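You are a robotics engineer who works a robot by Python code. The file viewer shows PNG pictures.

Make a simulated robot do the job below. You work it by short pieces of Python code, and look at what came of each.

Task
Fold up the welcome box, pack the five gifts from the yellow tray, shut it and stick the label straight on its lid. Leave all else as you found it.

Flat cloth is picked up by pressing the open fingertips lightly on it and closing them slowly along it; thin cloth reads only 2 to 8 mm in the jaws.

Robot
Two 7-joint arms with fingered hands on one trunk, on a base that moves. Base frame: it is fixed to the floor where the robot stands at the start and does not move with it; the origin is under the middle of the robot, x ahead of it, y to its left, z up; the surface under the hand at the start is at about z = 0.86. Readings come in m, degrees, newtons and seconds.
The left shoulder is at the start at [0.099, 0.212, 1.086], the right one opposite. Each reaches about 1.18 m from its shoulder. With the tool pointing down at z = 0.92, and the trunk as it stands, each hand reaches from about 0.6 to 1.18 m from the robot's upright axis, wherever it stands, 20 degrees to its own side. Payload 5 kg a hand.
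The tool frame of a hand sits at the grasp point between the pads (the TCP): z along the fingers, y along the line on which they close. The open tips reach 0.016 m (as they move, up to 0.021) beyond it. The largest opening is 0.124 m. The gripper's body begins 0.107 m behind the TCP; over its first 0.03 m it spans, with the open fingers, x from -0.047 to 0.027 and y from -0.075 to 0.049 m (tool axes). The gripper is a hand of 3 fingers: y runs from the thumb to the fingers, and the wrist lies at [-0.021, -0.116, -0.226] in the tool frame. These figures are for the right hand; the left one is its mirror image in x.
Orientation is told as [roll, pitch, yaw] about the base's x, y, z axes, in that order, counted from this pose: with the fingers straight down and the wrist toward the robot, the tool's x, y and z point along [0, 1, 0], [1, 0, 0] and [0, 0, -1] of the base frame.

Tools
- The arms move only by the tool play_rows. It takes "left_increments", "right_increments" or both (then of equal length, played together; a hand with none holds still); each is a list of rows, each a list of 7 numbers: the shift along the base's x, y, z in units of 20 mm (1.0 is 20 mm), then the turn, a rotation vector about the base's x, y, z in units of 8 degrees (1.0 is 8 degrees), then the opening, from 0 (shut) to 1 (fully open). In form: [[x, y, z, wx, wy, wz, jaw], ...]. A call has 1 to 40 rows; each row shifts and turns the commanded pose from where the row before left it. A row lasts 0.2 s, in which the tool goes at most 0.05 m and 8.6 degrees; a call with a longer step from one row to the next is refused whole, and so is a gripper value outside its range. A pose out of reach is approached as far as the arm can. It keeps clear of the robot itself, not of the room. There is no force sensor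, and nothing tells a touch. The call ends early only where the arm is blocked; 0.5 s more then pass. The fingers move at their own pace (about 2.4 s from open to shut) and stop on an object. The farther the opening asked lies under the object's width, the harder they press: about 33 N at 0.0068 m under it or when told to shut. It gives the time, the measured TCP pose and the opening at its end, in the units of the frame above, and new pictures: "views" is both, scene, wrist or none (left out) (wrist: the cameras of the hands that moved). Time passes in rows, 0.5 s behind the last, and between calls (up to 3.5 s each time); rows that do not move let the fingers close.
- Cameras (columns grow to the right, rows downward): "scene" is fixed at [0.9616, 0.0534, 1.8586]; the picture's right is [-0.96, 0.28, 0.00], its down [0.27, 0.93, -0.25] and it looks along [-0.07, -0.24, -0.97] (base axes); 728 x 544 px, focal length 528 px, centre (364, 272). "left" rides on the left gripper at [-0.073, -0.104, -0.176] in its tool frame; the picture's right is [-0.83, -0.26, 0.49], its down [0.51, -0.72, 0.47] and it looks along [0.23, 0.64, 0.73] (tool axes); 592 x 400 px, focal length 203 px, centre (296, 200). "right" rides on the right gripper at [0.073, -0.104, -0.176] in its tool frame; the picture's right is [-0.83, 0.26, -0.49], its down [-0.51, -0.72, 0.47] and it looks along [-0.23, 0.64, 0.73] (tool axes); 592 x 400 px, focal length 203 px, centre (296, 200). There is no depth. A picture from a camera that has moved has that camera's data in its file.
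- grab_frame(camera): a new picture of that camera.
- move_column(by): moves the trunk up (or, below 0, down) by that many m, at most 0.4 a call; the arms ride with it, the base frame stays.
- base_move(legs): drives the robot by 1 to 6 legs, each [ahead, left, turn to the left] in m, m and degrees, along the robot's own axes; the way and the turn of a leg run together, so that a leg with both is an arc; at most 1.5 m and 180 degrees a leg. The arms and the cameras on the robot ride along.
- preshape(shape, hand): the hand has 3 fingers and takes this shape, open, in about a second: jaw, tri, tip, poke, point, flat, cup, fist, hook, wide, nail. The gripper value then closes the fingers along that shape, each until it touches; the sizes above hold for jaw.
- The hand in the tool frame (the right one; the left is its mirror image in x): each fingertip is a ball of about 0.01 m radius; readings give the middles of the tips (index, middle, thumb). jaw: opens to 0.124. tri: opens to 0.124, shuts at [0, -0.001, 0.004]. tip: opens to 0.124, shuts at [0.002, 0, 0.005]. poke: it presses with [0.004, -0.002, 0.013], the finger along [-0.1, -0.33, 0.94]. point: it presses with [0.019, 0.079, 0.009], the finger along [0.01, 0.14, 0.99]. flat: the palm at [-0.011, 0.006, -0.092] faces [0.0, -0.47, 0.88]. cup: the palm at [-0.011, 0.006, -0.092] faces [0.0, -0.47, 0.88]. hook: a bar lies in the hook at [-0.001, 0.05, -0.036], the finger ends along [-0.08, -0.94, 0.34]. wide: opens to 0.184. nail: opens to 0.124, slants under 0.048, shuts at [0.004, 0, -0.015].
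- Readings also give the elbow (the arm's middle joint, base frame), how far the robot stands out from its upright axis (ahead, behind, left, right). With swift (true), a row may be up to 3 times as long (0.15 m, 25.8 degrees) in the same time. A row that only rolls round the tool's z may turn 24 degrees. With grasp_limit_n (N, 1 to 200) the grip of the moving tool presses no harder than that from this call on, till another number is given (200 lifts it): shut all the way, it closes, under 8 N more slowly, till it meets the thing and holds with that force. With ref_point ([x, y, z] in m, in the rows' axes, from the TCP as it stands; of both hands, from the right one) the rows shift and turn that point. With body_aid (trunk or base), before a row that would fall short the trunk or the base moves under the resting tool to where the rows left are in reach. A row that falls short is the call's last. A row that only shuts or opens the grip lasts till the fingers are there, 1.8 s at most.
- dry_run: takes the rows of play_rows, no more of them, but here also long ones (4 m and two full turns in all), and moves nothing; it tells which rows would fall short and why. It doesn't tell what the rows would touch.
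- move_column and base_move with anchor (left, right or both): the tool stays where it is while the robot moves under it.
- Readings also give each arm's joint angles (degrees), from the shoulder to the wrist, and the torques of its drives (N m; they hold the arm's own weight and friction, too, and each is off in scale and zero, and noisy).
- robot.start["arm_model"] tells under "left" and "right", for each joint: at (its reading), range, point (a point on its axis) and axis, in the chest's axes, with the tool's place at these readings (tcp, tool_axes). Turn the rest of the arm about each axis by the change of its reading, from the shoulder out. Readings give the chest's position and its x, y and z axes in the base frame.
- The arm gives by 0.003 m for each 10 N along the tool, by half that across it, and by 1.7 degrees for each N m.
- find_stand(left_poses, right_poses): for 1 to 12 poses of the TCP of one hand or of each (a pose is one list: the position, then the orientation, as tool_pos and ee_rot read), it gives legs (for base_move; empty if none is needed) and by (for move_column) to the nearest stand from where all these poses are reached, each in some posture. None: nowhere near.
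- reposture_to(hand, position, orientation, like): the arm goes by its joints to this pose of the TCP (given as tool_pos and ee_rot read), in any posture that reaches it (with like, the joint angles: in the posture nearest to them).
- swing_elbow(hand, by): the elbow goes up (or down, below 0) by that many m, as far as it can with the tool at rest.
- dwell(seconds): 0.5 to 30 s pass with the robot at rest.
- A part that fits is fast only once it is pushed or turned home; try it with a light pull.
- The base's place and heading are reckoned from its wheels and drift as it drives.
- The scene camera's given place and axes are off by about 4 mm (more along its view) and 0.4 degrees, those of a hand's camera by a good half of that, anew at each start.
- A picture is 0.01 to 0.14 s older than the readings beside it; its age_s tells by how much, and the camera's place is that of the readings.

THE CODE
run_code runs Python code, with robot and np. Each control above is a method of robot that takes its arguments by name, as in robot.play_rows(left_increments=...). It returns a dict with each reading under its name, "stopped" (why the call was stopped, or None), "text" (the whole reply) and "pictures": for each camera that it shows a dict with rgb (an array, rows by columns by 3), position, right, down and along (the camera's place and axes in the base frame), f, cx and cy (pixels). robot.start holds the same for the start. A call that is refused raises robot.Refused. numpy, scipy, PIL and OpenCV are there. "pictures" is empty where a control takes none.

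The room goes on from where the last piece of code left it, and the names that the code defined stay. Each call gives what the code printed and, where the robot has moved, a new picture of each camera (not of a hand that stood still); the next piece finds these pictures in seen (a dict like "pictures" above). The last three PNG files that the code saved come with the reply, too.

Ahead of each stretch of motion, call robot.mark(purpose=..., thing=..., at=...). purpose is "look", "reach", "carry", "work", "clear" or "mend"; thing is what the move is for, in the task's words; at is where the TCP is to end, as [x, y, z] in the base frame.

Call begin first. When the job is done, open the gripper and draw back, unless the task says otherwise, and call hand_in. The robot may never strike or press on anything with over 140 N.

Request:
begin()

```text
The code runs in /workdir/runs/start0.
clock: 0.0
left_tool_pos: [0.6552, 0.1806, 1.0235]
left_ee_rot: [0.0, 0.0, 0.0]
left_width: 0.1235
left_shape: jaw
left_fingertips: [[-0.009, 0.0705, 0.0041], [0.0162, 0.071, 0.0046], [0.0003, -0.0719, 0.0024]]
left_joint angles: [101.6, 43.2, -35.4, 127.8, 57.8, -115.2, 56.3]
left_joint torques: [29.75, 3.95, 17.57, -1.41, -0.75, 1.0, 0.72]
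left_elbow: [0.4403, 0.5232, 0.9627]
right_tool_pos: [0.5432, -0.4296, 1.0477]
right_ee_rot: [0.0, 0.0, 0.1]
right_width: 0.1237
right_shape: jaw
right_fingertips: [[0.0098, 0.0716, 0.0043], [-0.0157, 0.0718, 0.0041], [0.0005, -0.0719, 0.0017]]
right_joint angles: [62.0, 122.2, -15.8, 131.0, 99.4, -49.1, 36.2]
right_joint torques: [7.12, 27.45, 17.14, -9.4, -0.43, 0.96, 0.42]
right_elbow: [0.0208, -0.6199, 1.3238]
trunk travel left (down, up): [-0.275, 0.288]
robot x, y, heading: [-0.0015, -0.0008, 0.1]
stands out: [0.751, 0.297, 0.617, 0.717]
chest position: [0.0824, -0.0, 1.0986]
chest axes: [[0.8074, 0.0, -0.59], [0.0, 1.0, 0.0], [0.59, 0.0, 0.8074]]
at 0 s; pictures: scene, right, left
```

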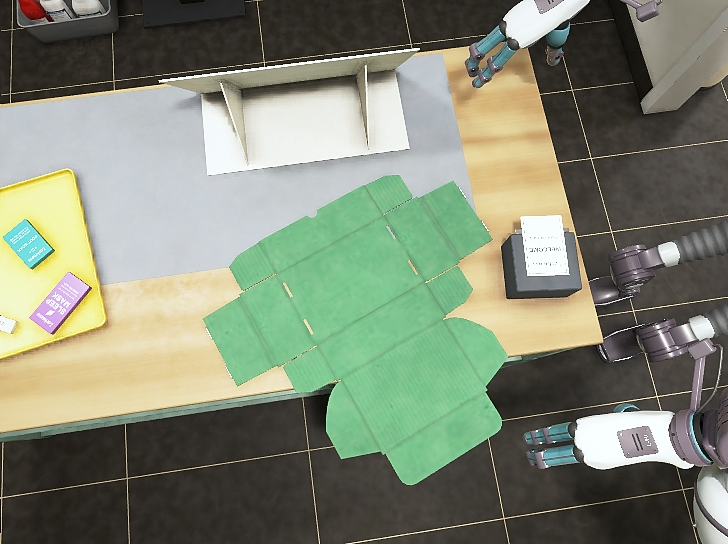

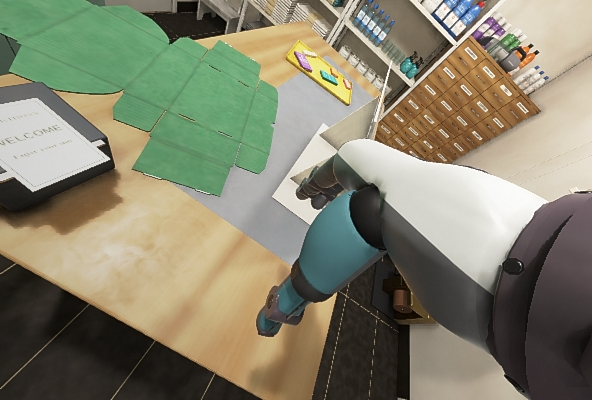

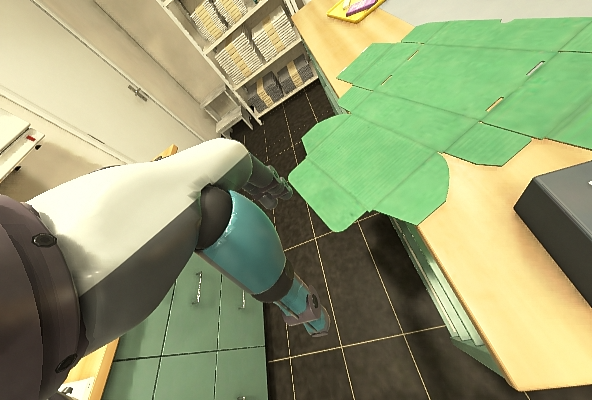

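```python
from PIL import Image
import os
print(os.getcwd())
S=robot.start
print(S.keys())
for k,v in S.items():
    if k not in ('pictures','text'): print(k, v)
for c,p in S['pictures'].items():
    print(c,{k:v for k,v in p.items() if k!='rgb'})
    Image.fromarray(p['rgb']).resize((p['rgb'].shape[1]*3,p['rgb'].shape[0]*3),Image.LANCZOS).save(f'start_{c}.png')
```

```text
/workdir/runs/start0
dict_keys(['stopped', 'text', 'clock', 'left_tool_pos', 'left_ee_rot', 'left_width', 'left_shape', 'left_fingertips', 'left_joint angles', 'left_joint torques', 'left_elbow', 'right_tool_pos', 'right_ee_rot', 'right_width', 'right_shape', 'right_fingertips', 'right_joint angles', 'right_joint torques', 'right_elbow', 'trunk travel left (down, up)', 'robot x, y, heading', 'stands out', 'chest position', 'chest axes', 'pictures', 'arm_model'])
stopped None
clock 0.0
left_tool_pos [0.6552, 0.1806, 1.0235]
left_ee_rot [0.0, 0.0, 0.0]
left_width 0.1235
left_shape jaw
left_fingertips [[-0.009, 0.0705, 0.0041], [0.0162, 0.071, 0.0046], [0.0003, -0.0719, 0.0024]]
left_joint angles [101.6, 43.2, -35.4, 127.8, 57.8, -115.2, 56.3]
left_joint torques [29.75, 3.95, 17.57, -1.41, -0.75, 1.0, 0.72]
left_elbow [0.4403, 0.5232, 0.9627]
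right_tool_pos [0.5432, -0.4296, 1.0477]
right_ee_rot [0.0, 0.0, 0.1]
right_width 0.1237
right_shape jaw
right_fingertips [[0.0098, 0.0716, 0.0043], [-0.0157, 0.0718, 0.0041], [0.0005, -0.0719, 0.0017]]
right_joint angles [62.0, 122.2, -15.8, 131.0, 99.4, -49.1, 36.2]
right_joint torques [7.12, 27.45, 17.14, -9.4, -0.43, 0.96, 0.42]
right_elbow [0.0208, -0.6199, 1.3238]
trunk travel left (down, up) [-0.275, 0.288]
robot x, y, heading [-0.0015, -0.0008, 0.1]
stands out [0.751, 0.297, 0.617, 0.717]
chest position [0.0824, -0.0, 1.0986]
chest axes [[0.8074, 0.0, -0.59], [0.0, 1.0, 0.0], [0.59, 0.0, 0.8074]]
arm_model {'left': {'at': [101.56, 43.19, -35.36, 127.84, 57.83, -115.17, 56.32], 'range': [[-66.0, 170.0], [-23.0, 147.0], [-147.0, 147.0], [2.0, 144.0], [-164.0, 164.0], [-115.0, 115.0], [-172.0, 172.0]], 'point': [[0.02, 0.1279, 0.0], [0.02, 0.2117, 0.0], [0.1225, 0.3099, 0.021], [0.3698, 0.524, 0.1014], [0.3581, 0.4277, 0.2103], [0.2798, 0.2016, 0.3917], [0.3324, 0.2016, 0.3757]], 'axis': [[0.0, -1.0, 0.0], [-0.2003, 0.0, 0.9797], [-0.7143, -0.6844, -0.1461], [0.6628, -0.5946, -0.4551], [0.2609, 0.753, -0.6041], [-0.2412, -0.555, -0.7961], [-0.9569, -0.0004, 0.2903]], 'slides': [False, False, False, False, False, False, False], 'tcp': [0.5063, 0.1803, 0.2778], 'tool_axes': [[-0.0006, 1.0, -0.0004], [0.8077, 0.0007, 0.5895], [0.5895, 0.0, -0.8077]]}, 'right': {'at': [61.97, 122.2, -15.84, 131.02, 99.37, -49.11, 36.17], 'range': [[-66.0, 170.0], [-23.0, 147.0], [-147.0, 147.0], [2.0, 144.0], [-164.0, 164.0], [-115.0, 115.0], [-172.0, 172.0]], 'point': [[0.02, -0.128, 0.0], [0.02, -0.2117, 0.0], [-0.0475, -0.3332, 0.0359], [-0.1815, -0.6218, 0.1464], [-0.0652, -0.5852, 0.2264], [0.1761, -0.4514, 0.3448], [0.2288, -0.4514, 0.3289]], 'axis': [[0.0, -1.0, 0.0], [-0.4699, 0.0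, -0.8827], [-0.4704, -0.8462, 0.2504], [-0.5903, 0.5127, 0.6235], [0.8037, 0.4455, 0.3945], [0.1706, -0.8076, 0.5645], [0.9571, -0.0005, -0.2899]], 'slides': [False, False, False, False, False, False, False], 'tcp': [0.4027, -0.4301, 0.231], 'tool_axes': [[0.0006, 1.0, 0.0004], [0.8075, -0.0008, 0.5899], [0.5899, 0.0, -0.8075]]}}
scene {'position': array([0.9616, 0.0534, 1.8586]), 'right': array([-0.9614,  0.2753,  0.    ]), 'down': array([ 0.2665,  0.9306, -0.2508]), 'along': array([-0.069 , -0.2411, -0.968 ]), 'f': 527.7, 'cx': 364.0, 'cy': 272.0, 'age_s': 0.085}
right {'position': array([ 0.4398, -0.358 ,  1.2246]), 'right': array([ 0.262 , -0.8299,  0.4926]), 'down': array([-0.7213, -0.5074, -0.4714]), 'along': array([ 0.6411, -0.2318, -0.7316]), 'f': 203.2, 'cx': 296.0, 'cy': 200.0, 'age_s': 0.045}
left {'position': array([0.5509, 0.1073, 1.1996]), 'right': array([-0.2621, -0.8309, -0.4908]), 'down': array([-0.7228,  0.5059, -0.4707]), 'along': array([ 0.6394,  0.2315, -0.7332]), 'f': 203.2, 'cx': 296.0, 'cy': 200.0, 'age_s': 0.028}
at 0 s; pictures: start_right.png, start_left.png
```

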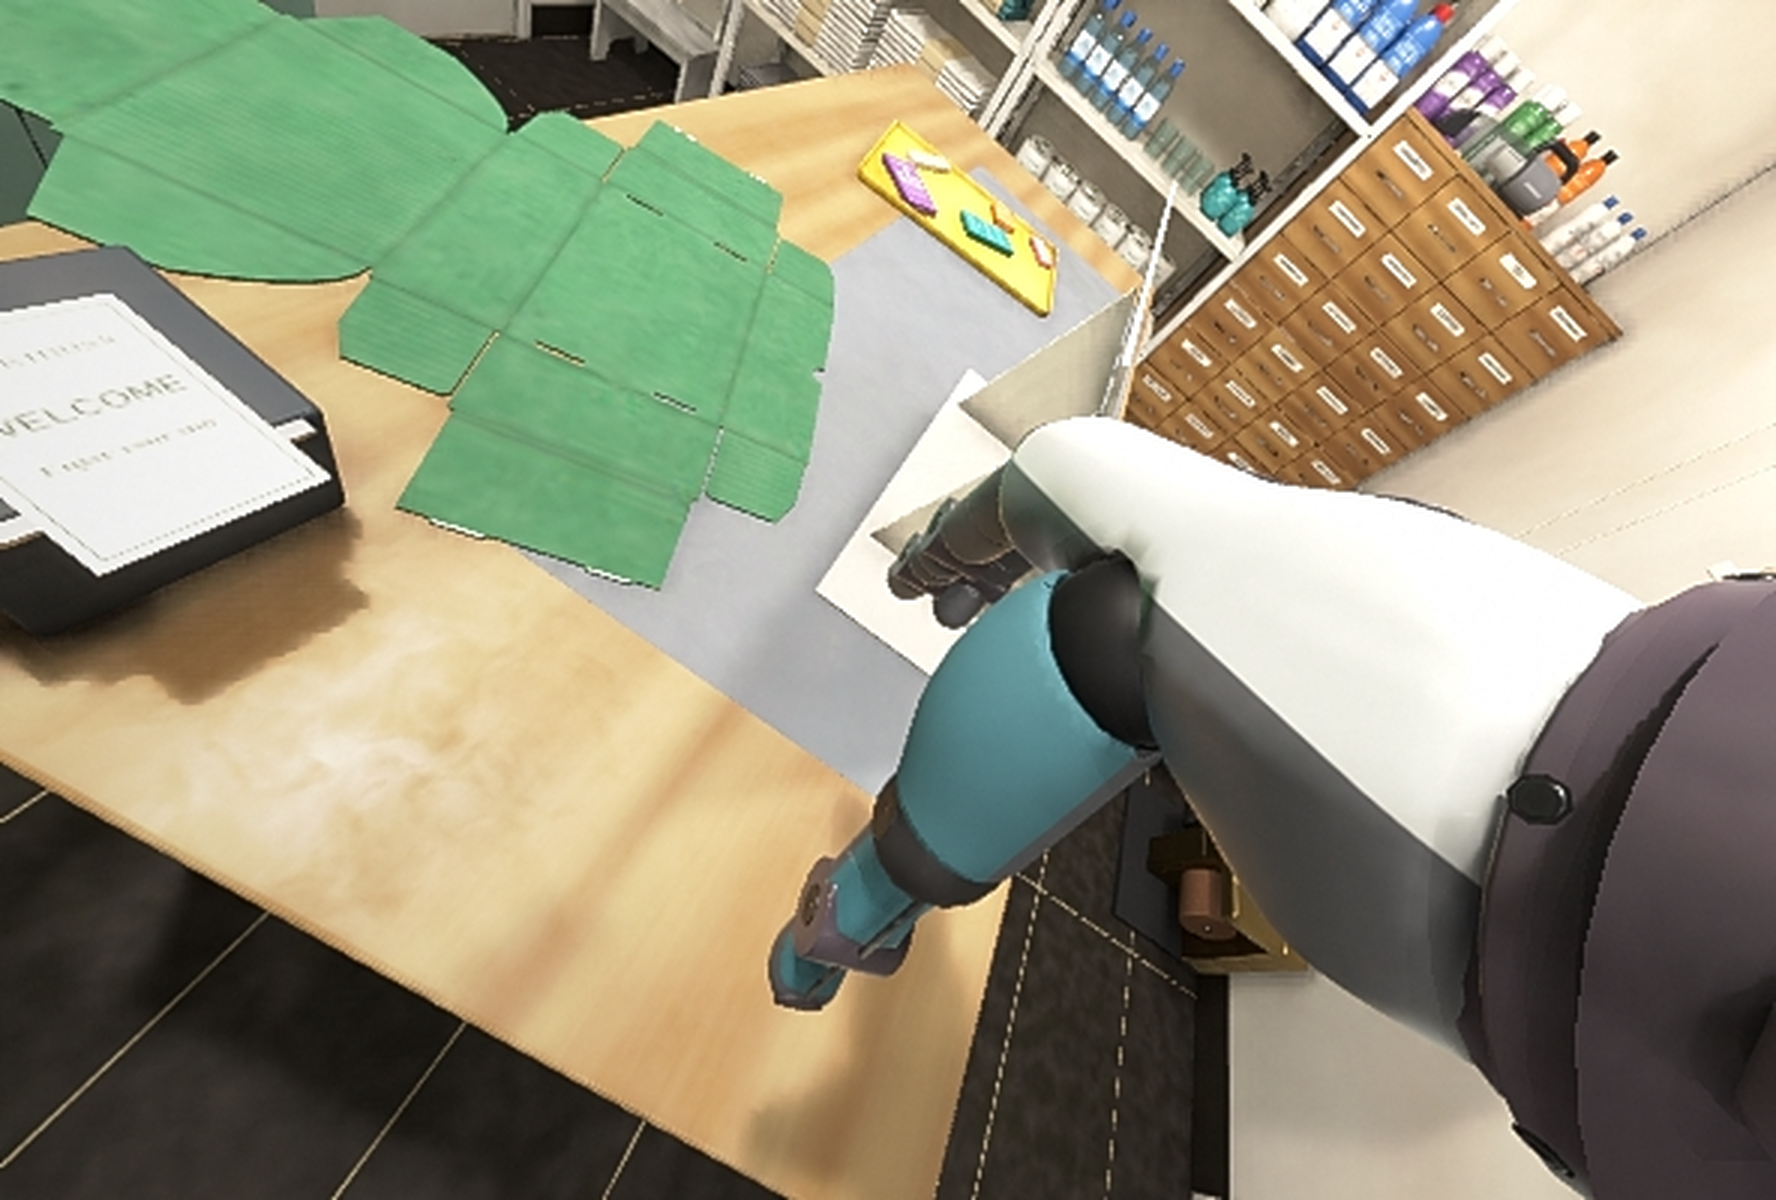

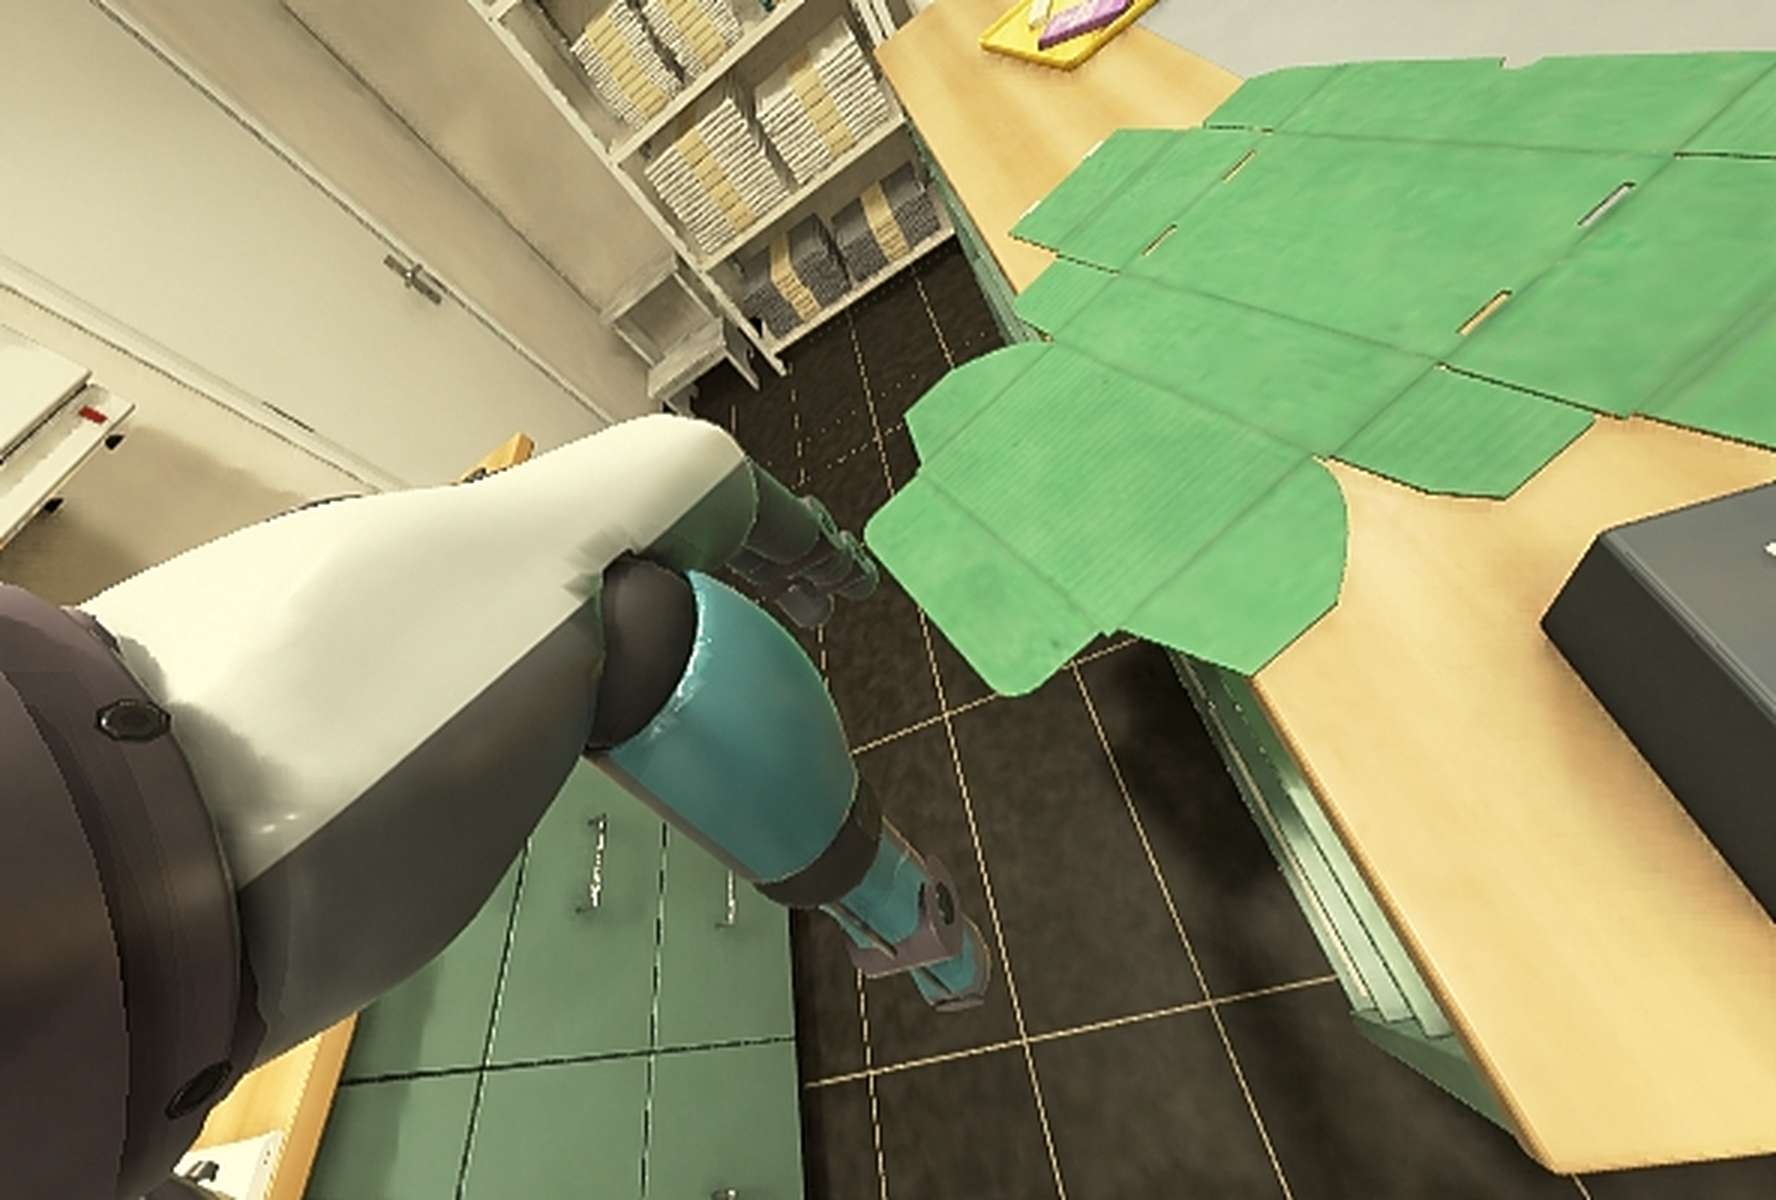

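View /workdir/runs/start0/start_scene.png

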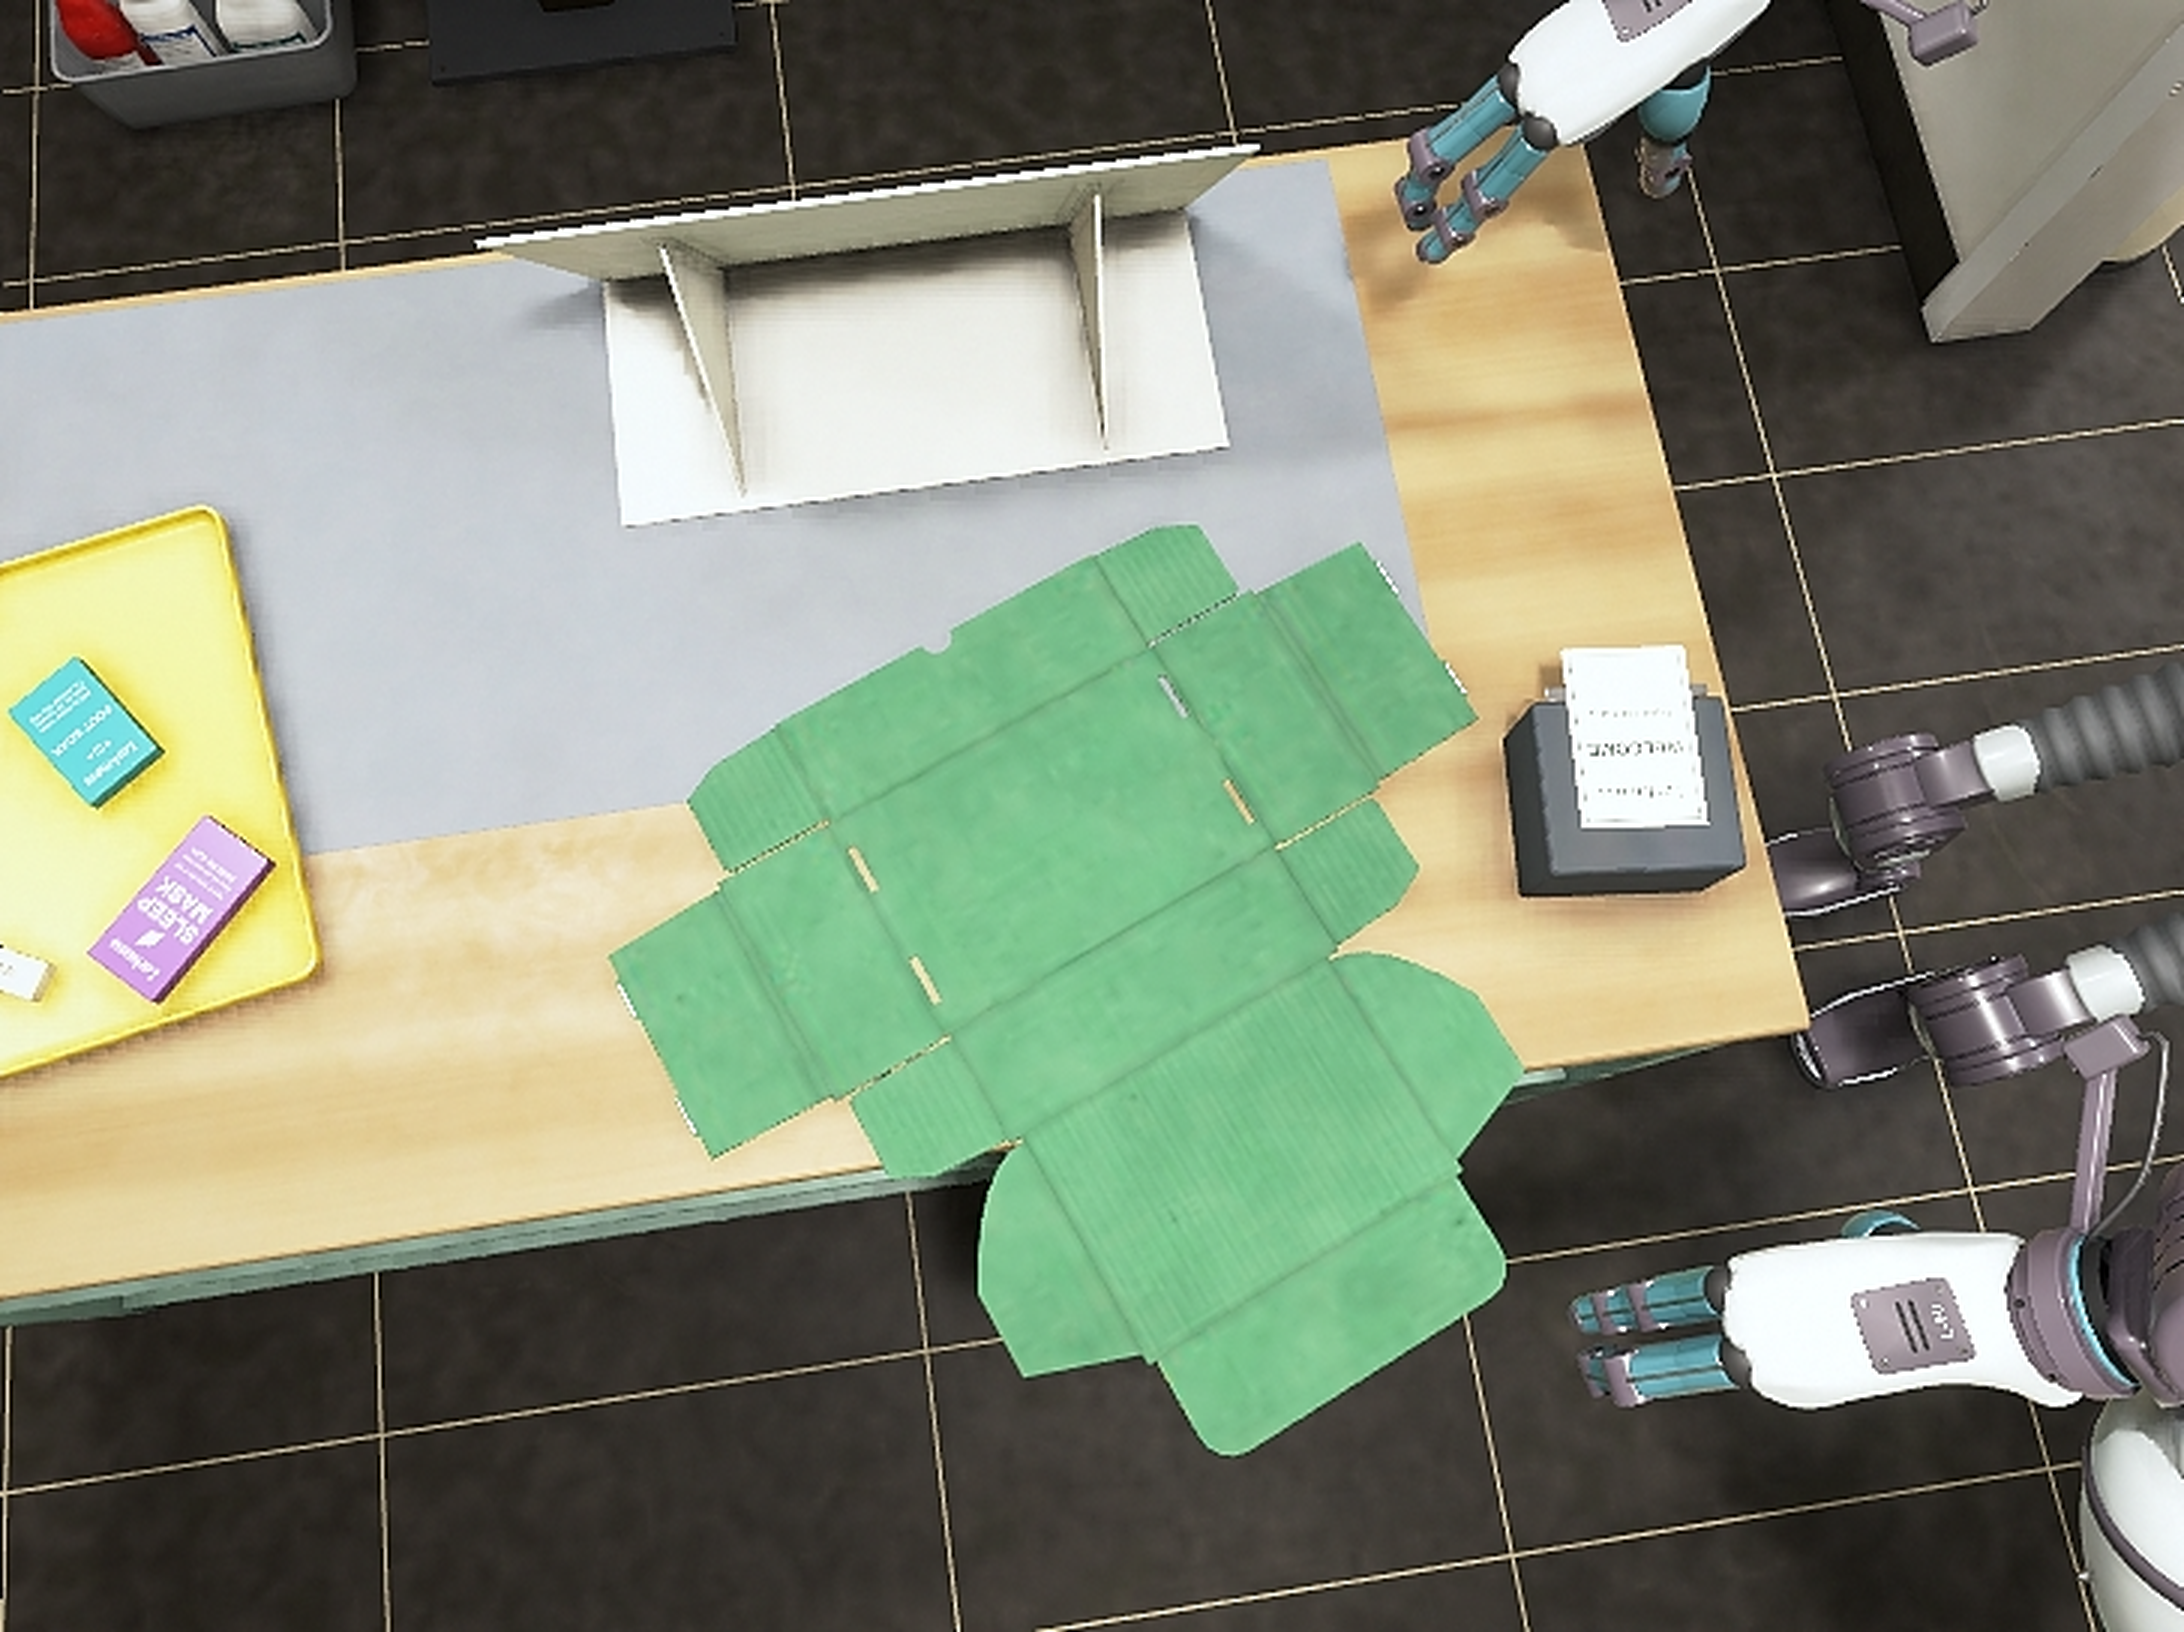

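```python
import cv2
from scipy.spatial.transform import Rotation as Rot
np.set_printoptions(precision=4,suppress=True,linewidth=160)
def ray(p,u,v):
    d=np.array(p['along'])+np.array(p['right'])*(u-p['cx'])/p['f']+np.array(p['down'])*(v-p['cy'])/p['f']
    return np.array(p['position']),d/np.linalg.norm(d)
def onz(p,u,v,z):
    o,d=ray(p,u,v); return o+d*(z-o[2])/d[2]
def proj(p,X):
    X=np.asarray(X,float)-np.array(p['position'])
    z=X@np.array(p['along'])
    return np.stack([p['cx']+p['f']*(X@np.array(p['right']))/z,p['cy']+p['f']*(X@np.array(p['down']))/z],-1)
def tri(obs):
    A=np.zeros((3,3));b=np.zeros(3)
    for p,u,v in obs:
        o,d=ray(p,u,v);M=np.eye(3)-np.outer(d,d);A+=M;b+=M@o
    X=np.linalg.solve(A,b)
    return X,[np.round(proj(p,X)-[u,v],1) for p,u,v in obs]
def ortho(p,x0,x1,y0,y1,z,res=0.001,grid=0.05,name=None):
    xs=np.arange(x0,x1,res); ys=np.arange(y1,y0,-res)
    X,Y=np.meshgrid(xs,ys)
    P=np.stack([X,Y,np.full_like(X,z)],-1)
    uv=proj(p,P).astype(np.float32)-0.5
    im=cv2.remap(p['rgb'],uv[...,0],uv[...,1],cv2.INTER_CUBIC)
    im=im.copy()
    if grid:
        for gx in np.arange(np.ceil(x0/grid)*grid,x1,grid):
            c=int(round((gx-x0)/res)); ov=im.copy(); cv2.line(ov,(c,0),(c,im.shape[0]),(255,0,0),1); im=cv2.addWeighted(ov,.3,im,.7,0); cv2.putText(im,f'{gx:.2f}',(c+2,12),0,.4,(255,0,255),1)
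        for gy in np.arange(np.ceil(y0/grid)*grid,y1,grid):
            r=int(round((y1-gy)/res)); ov=im.copy(); cv2.line(ov,(0,r),(im.shape[1],r),(255,0,0),1); im=cv2.addWeighted(ov,.3,im,.7,0); cv2.putText(im,f'{gy:.2f}',(2,r-2),0,.4,(255,0,255),1)
    if name: Image.fromarray(im).save(name)
    return im
P0=S['pictures']
ortho(P0['scene'],0.35,1.75,-0.7,0.4,0.86,res=0.0008,name='o.png');
# triangulate some corners
sc,ri,le=P0['scene'],P0['right'],P0['left']
def t3(*a): 
    X,r=tri([(p,u/3,v/3) for p,u,v in a]); print(X,r)
t3((sc,1361,542),(ri,660,588))
t3((sc,1479,718),(ri,397,507))
t3((sc,609,957),(ri,781,195),(le,1115,129))
t3((sc,712,1158),(ri,659,120),(le,1009,235))
t3((sc,1522,1070),(le,1252,675))
t3((sc,1024,1376),(le,904,416))
t3((sc,1228,446),(ri,817,591))
t3((sc,1686,646),(ri,100,576))
t3((sc,1562,649),(ri,331,478))
t3((sc,1582,827),(ri,110,293))
t3((sc,1810,1024),(le,1555,1172))
```

```text
[ 0.6616 -0.3254  0.8664] [array([0.9, 1. ]), array([1.5, 0.1])]
[ 0.6254 -0.1856  0.8654] [array([1.4, 0.8]), array([2.3, 0.1])]
[ 1.2109 -0.1808  0.8659] [array([0.6, 4.4]), array([ 1.1, -0.4]), array([ 2.3, -0.7])]
[ 1.1749 -0.0427  0.864 ] [array([0.8, 3.8]), array([0.6, 0.3]), array([ 1.6, -1.2])]
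[0.676  0.0395 0.8534] [array([0.1, 1.7]), array([ 2.2, -0.6])]
[1.0242 0.1321 0.8631] [array([1. , 3.9]), array([ 2.2, -1.3])]
[ 0.7273 -0.4193  0.8645] [array([0.6, 1.1]), array([1.1, 0.1])]
[ 0.5115 -0.1776  0.9388] [array([1.3, 0.4]), array([ 3.7, -0.2])]
[ 0.5855 -0.1957  0.939 ] [array([1.7, 0.9]), array([3.6, 0.2])]
[ 0.6126 -0.0859  0.9391] [array([2.1, 0.8]), array([5. , 0.8])]
[0.4797 0.0615 0.8301] [array([-0.1,  1.1]), array([2.9, 0.7])]
at 0 s; pictures: o.png
```

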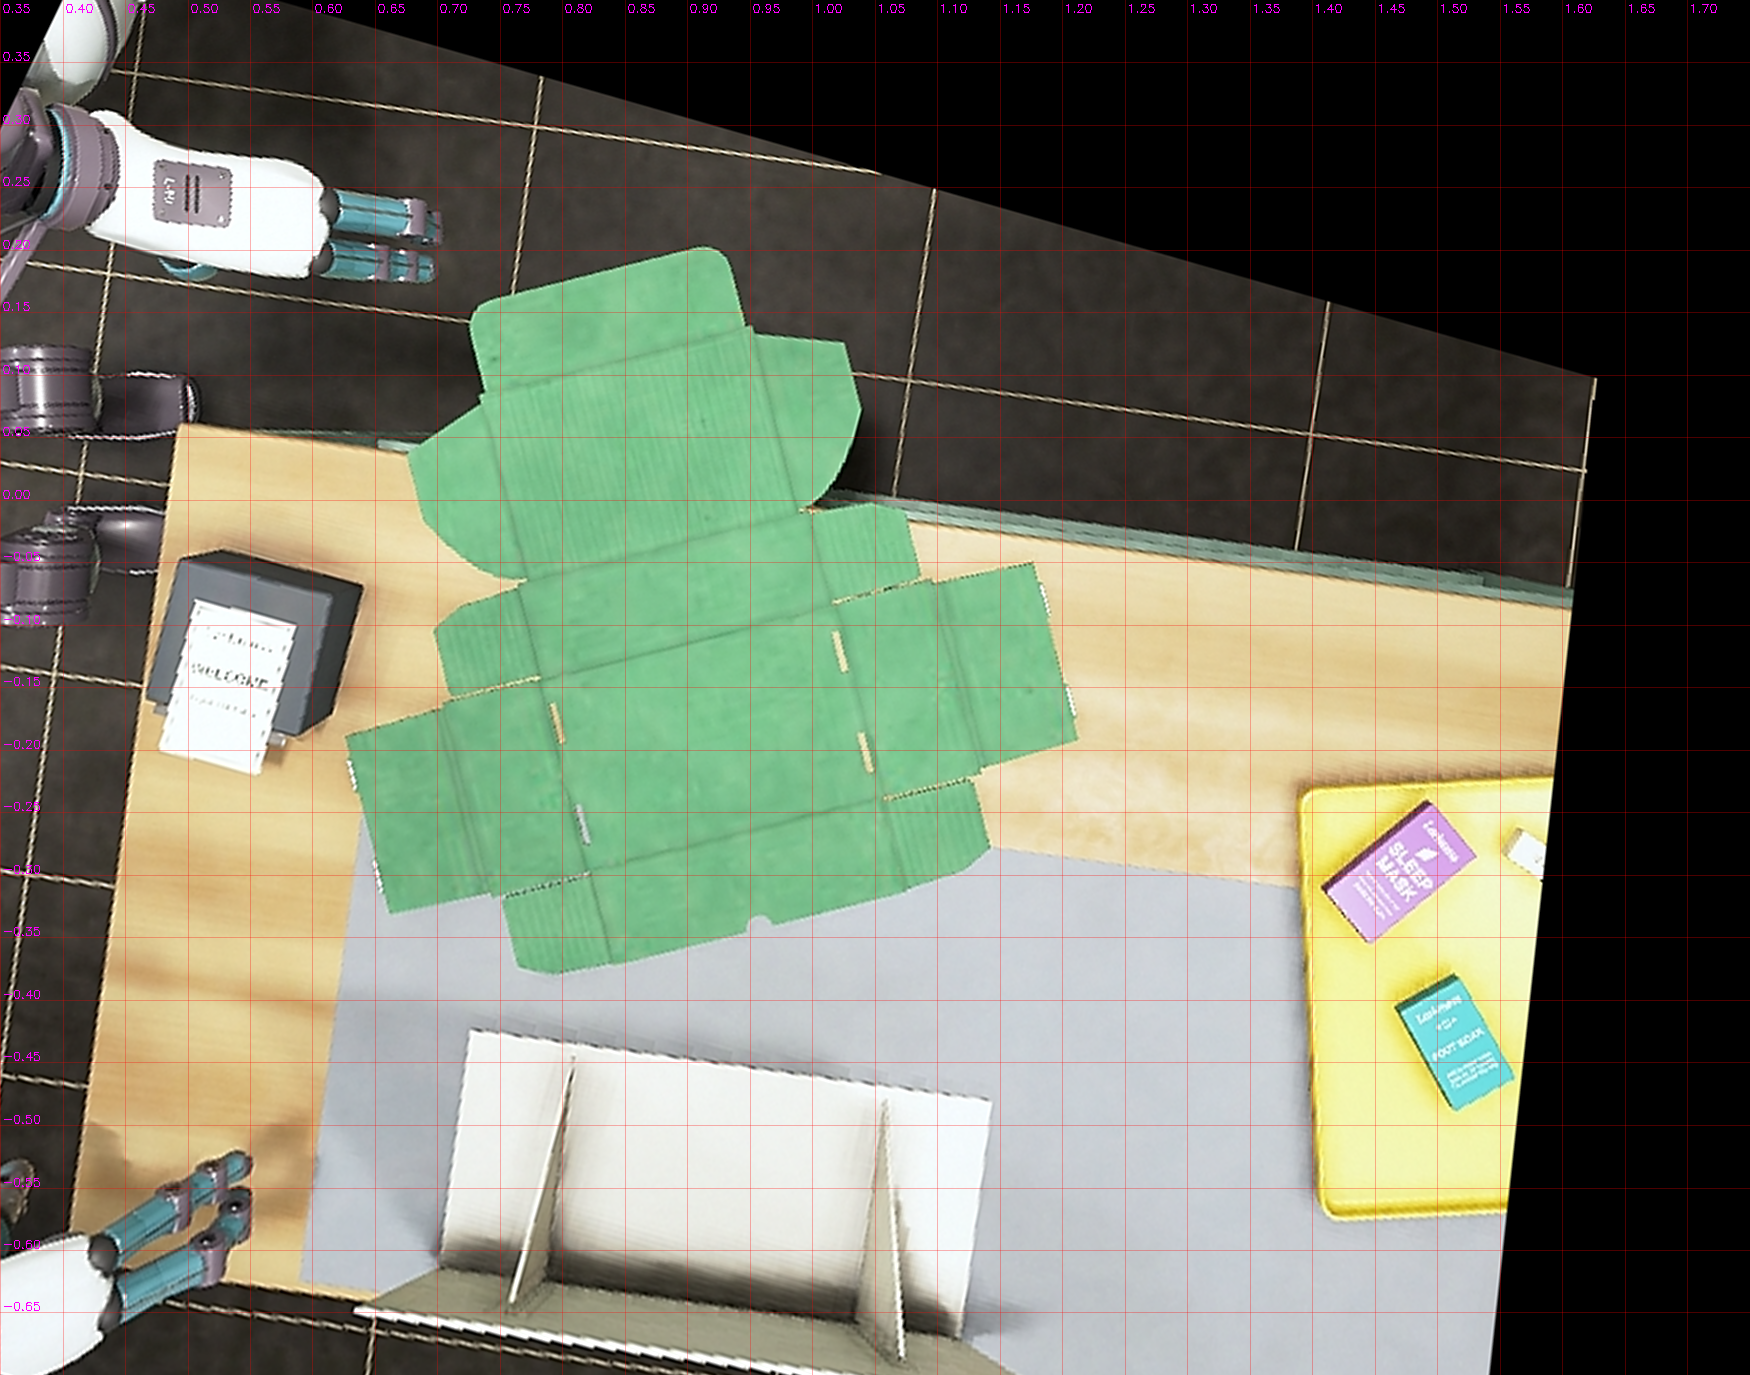

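```python
for nm,p,u,v,z in [('cab floor',le,795,905,0),('cab floor',le,803,1195,0),('cab top',le,355,1015,.9),('cab top',le,305,1195,.9),('cab top far',le,530,437,.9),
  ('counter floor',le,1354,1012,0),('counter floor',le,1000,335,0),('table corner',le,1555,1172,.86),('table far',le,875,50,.86),('shelf',le,780,375,0),('shelf',le,955,238,0.08),('stool',le,757,385,0),('stool',le,650,400,0),
  ('foot',sc,1795,1050,0.03),('foot',sc,1775,880,.03),('black',sc,433,82,0),('black',sc,735,48,0),('bin',sc,135,125,0),('wall',sc,1930,340,.86),
  ('tray',ri,897,121,.875),('tray',ri,858,180,.875),('tray',ri,1048,316,.875),('tray',ri,1058,250,.875),('g white',ri,928,158,.88),('g orange',ri,1002,218,.88),('g red',ri,1043,250,.88),('teal',ri,985,230,.88),('purple',ri,908,182,.88)]:
    print(nm,onz(p,u/3,v/3,z))
t3((sc,476,244),(ri,1173,185))
t3((sc,622,526),(ri,972,370))
t3((sc,1105,448),(ri,872,537))
# box-frame ortho
def orthoB(p,c,th,u0,u1,v0,v1,z,res=0.0005,grid=0.02,name=None):
    us=np.arange(u0,u1,res); vs=np.arange(v1,v0,-res)
    U,V=np.meshgrid(us,vs); ct,st=np.cos(np.radians(th)),np.sin(np.radians(th))
    P=np.stack([c[0]+ct*U-st*V,c[1]+st*U+ct*V,np.full_like(U,z)],-1)
    uv=proj(p,P).astype(np.float32)-0.5
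    im=cv2.remap(p['rgb'],uv[...,0],uv[...,1],cv2.INTER_CUBIC).copy()
    if grid:
        ov=im.copy()
        for g in np.arange(np.ceil(u0/grid)*grid,u1,grid):
            k=int(round((g-u0)/res)); cv2.line(ov,(k,0),(k,im.shape[0]),(255,0,0),1); cv2.putText(im,f'{g*100:.0f}',(k+2,12),0,.4,(255,0,255),1)
        for g in np.arange(np.ceil(v0/grid)*grid,v1,grid):
            k=int(round((v1-g)/res)); cv2.line(ov,(0,k),(im.shape[1],k),(255,0,0),1); cv2.putText(im,f'{g*100:.0f}',(2,k-2),0,.4,(255,0,255),1)
        im=cv2.addWeighted(ov,.2,im,.8,0)
    if name: Image.fromarray(im).save(name)
    return im
fr=[robot.grab_frame(camera='scene') for i in range(6)]
print(fr[0].keys())
def pic(r,c): return r['pictures'][c]
scA=dict(pic(fr[0],'scene')); scA['rgb']=np.mean([pic(f,'scene')['rgb'].astype(float) for f in fr],0).astype(np.uint8)
orthoB(scA,(0.920,-0.190),14.3,-0.32,0.32,-0.2,0.42,0.863,res=0.0004,name='o.png');
```

```text
cab floor [0.9773 0.9278 0.    ]
cab floor [0.5194 1.0049 0.    ]
cab top [0.7315 0.7321 0.9   ]
cab top [0.6274 0.7369 0.9   ]
cab top far [1.4772 0.6558 0.9   ]
counter floor [0.5093 0.0554 0.    ]
counter floor [ 2.3063 -0.1662  0.    ]
table corner [0.4863 0.067  0.86  ]
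table far [ 2.0288 -0.1288  0.86  ]
shelf [ 2.9694  0.5947 -0.    ]
shelf [ 2.8443 -0.2461  0.08  ]
stool [3.0208 0.7091 0.    ]
stool [3.5839 1.3155 0.    ]
foot [0.131  0.0874 0.03  ]
foot [ 0.0773 -0.105   0.03  ]
black [ 1.4147 -1.6643 -0.    ]
black [ 1.0023 -1.6038  0.    ]
bin [ 1.8186 -1.7082  0.    ]
wall [ 0.2254 -0.3663  0.86  ]
tray [ 1.6367 -0.2052  0.875 ]
tray [ 1.3523 -0.2293  0.875 ]
tray [ 1.3953 -0.5528  0.875 ]
tray [ 1.6588 -0.5437  0.875 ]
g white [ 1.5785 -0.2793  0.88  ]
g orange [ 1.5836 -0.4271  0.88  ]
g red [ 1.5914 -0.5135  0.88  ]
teal [ 1.4917 -0.4105  0.88  ]
purple [ 1.4452 -0.2799  0.88  ]
[ 1.1356 -0.5131  1.1267] [array([0.6, 2.4]), array([ 1.4, -0. ])]
[ 1.1414 -0.4744  0.8668] [array([0.5, 1.2]), array([0.7, 0.1])]
[ 0.8093 -0.4421  0.8632] [array([0.5, 1. ]), array([0.9, 0.1])]
dict_keys(['stopped', 'text', 'taken', 'pictures'])
at 0 s; pictures: o.png
```

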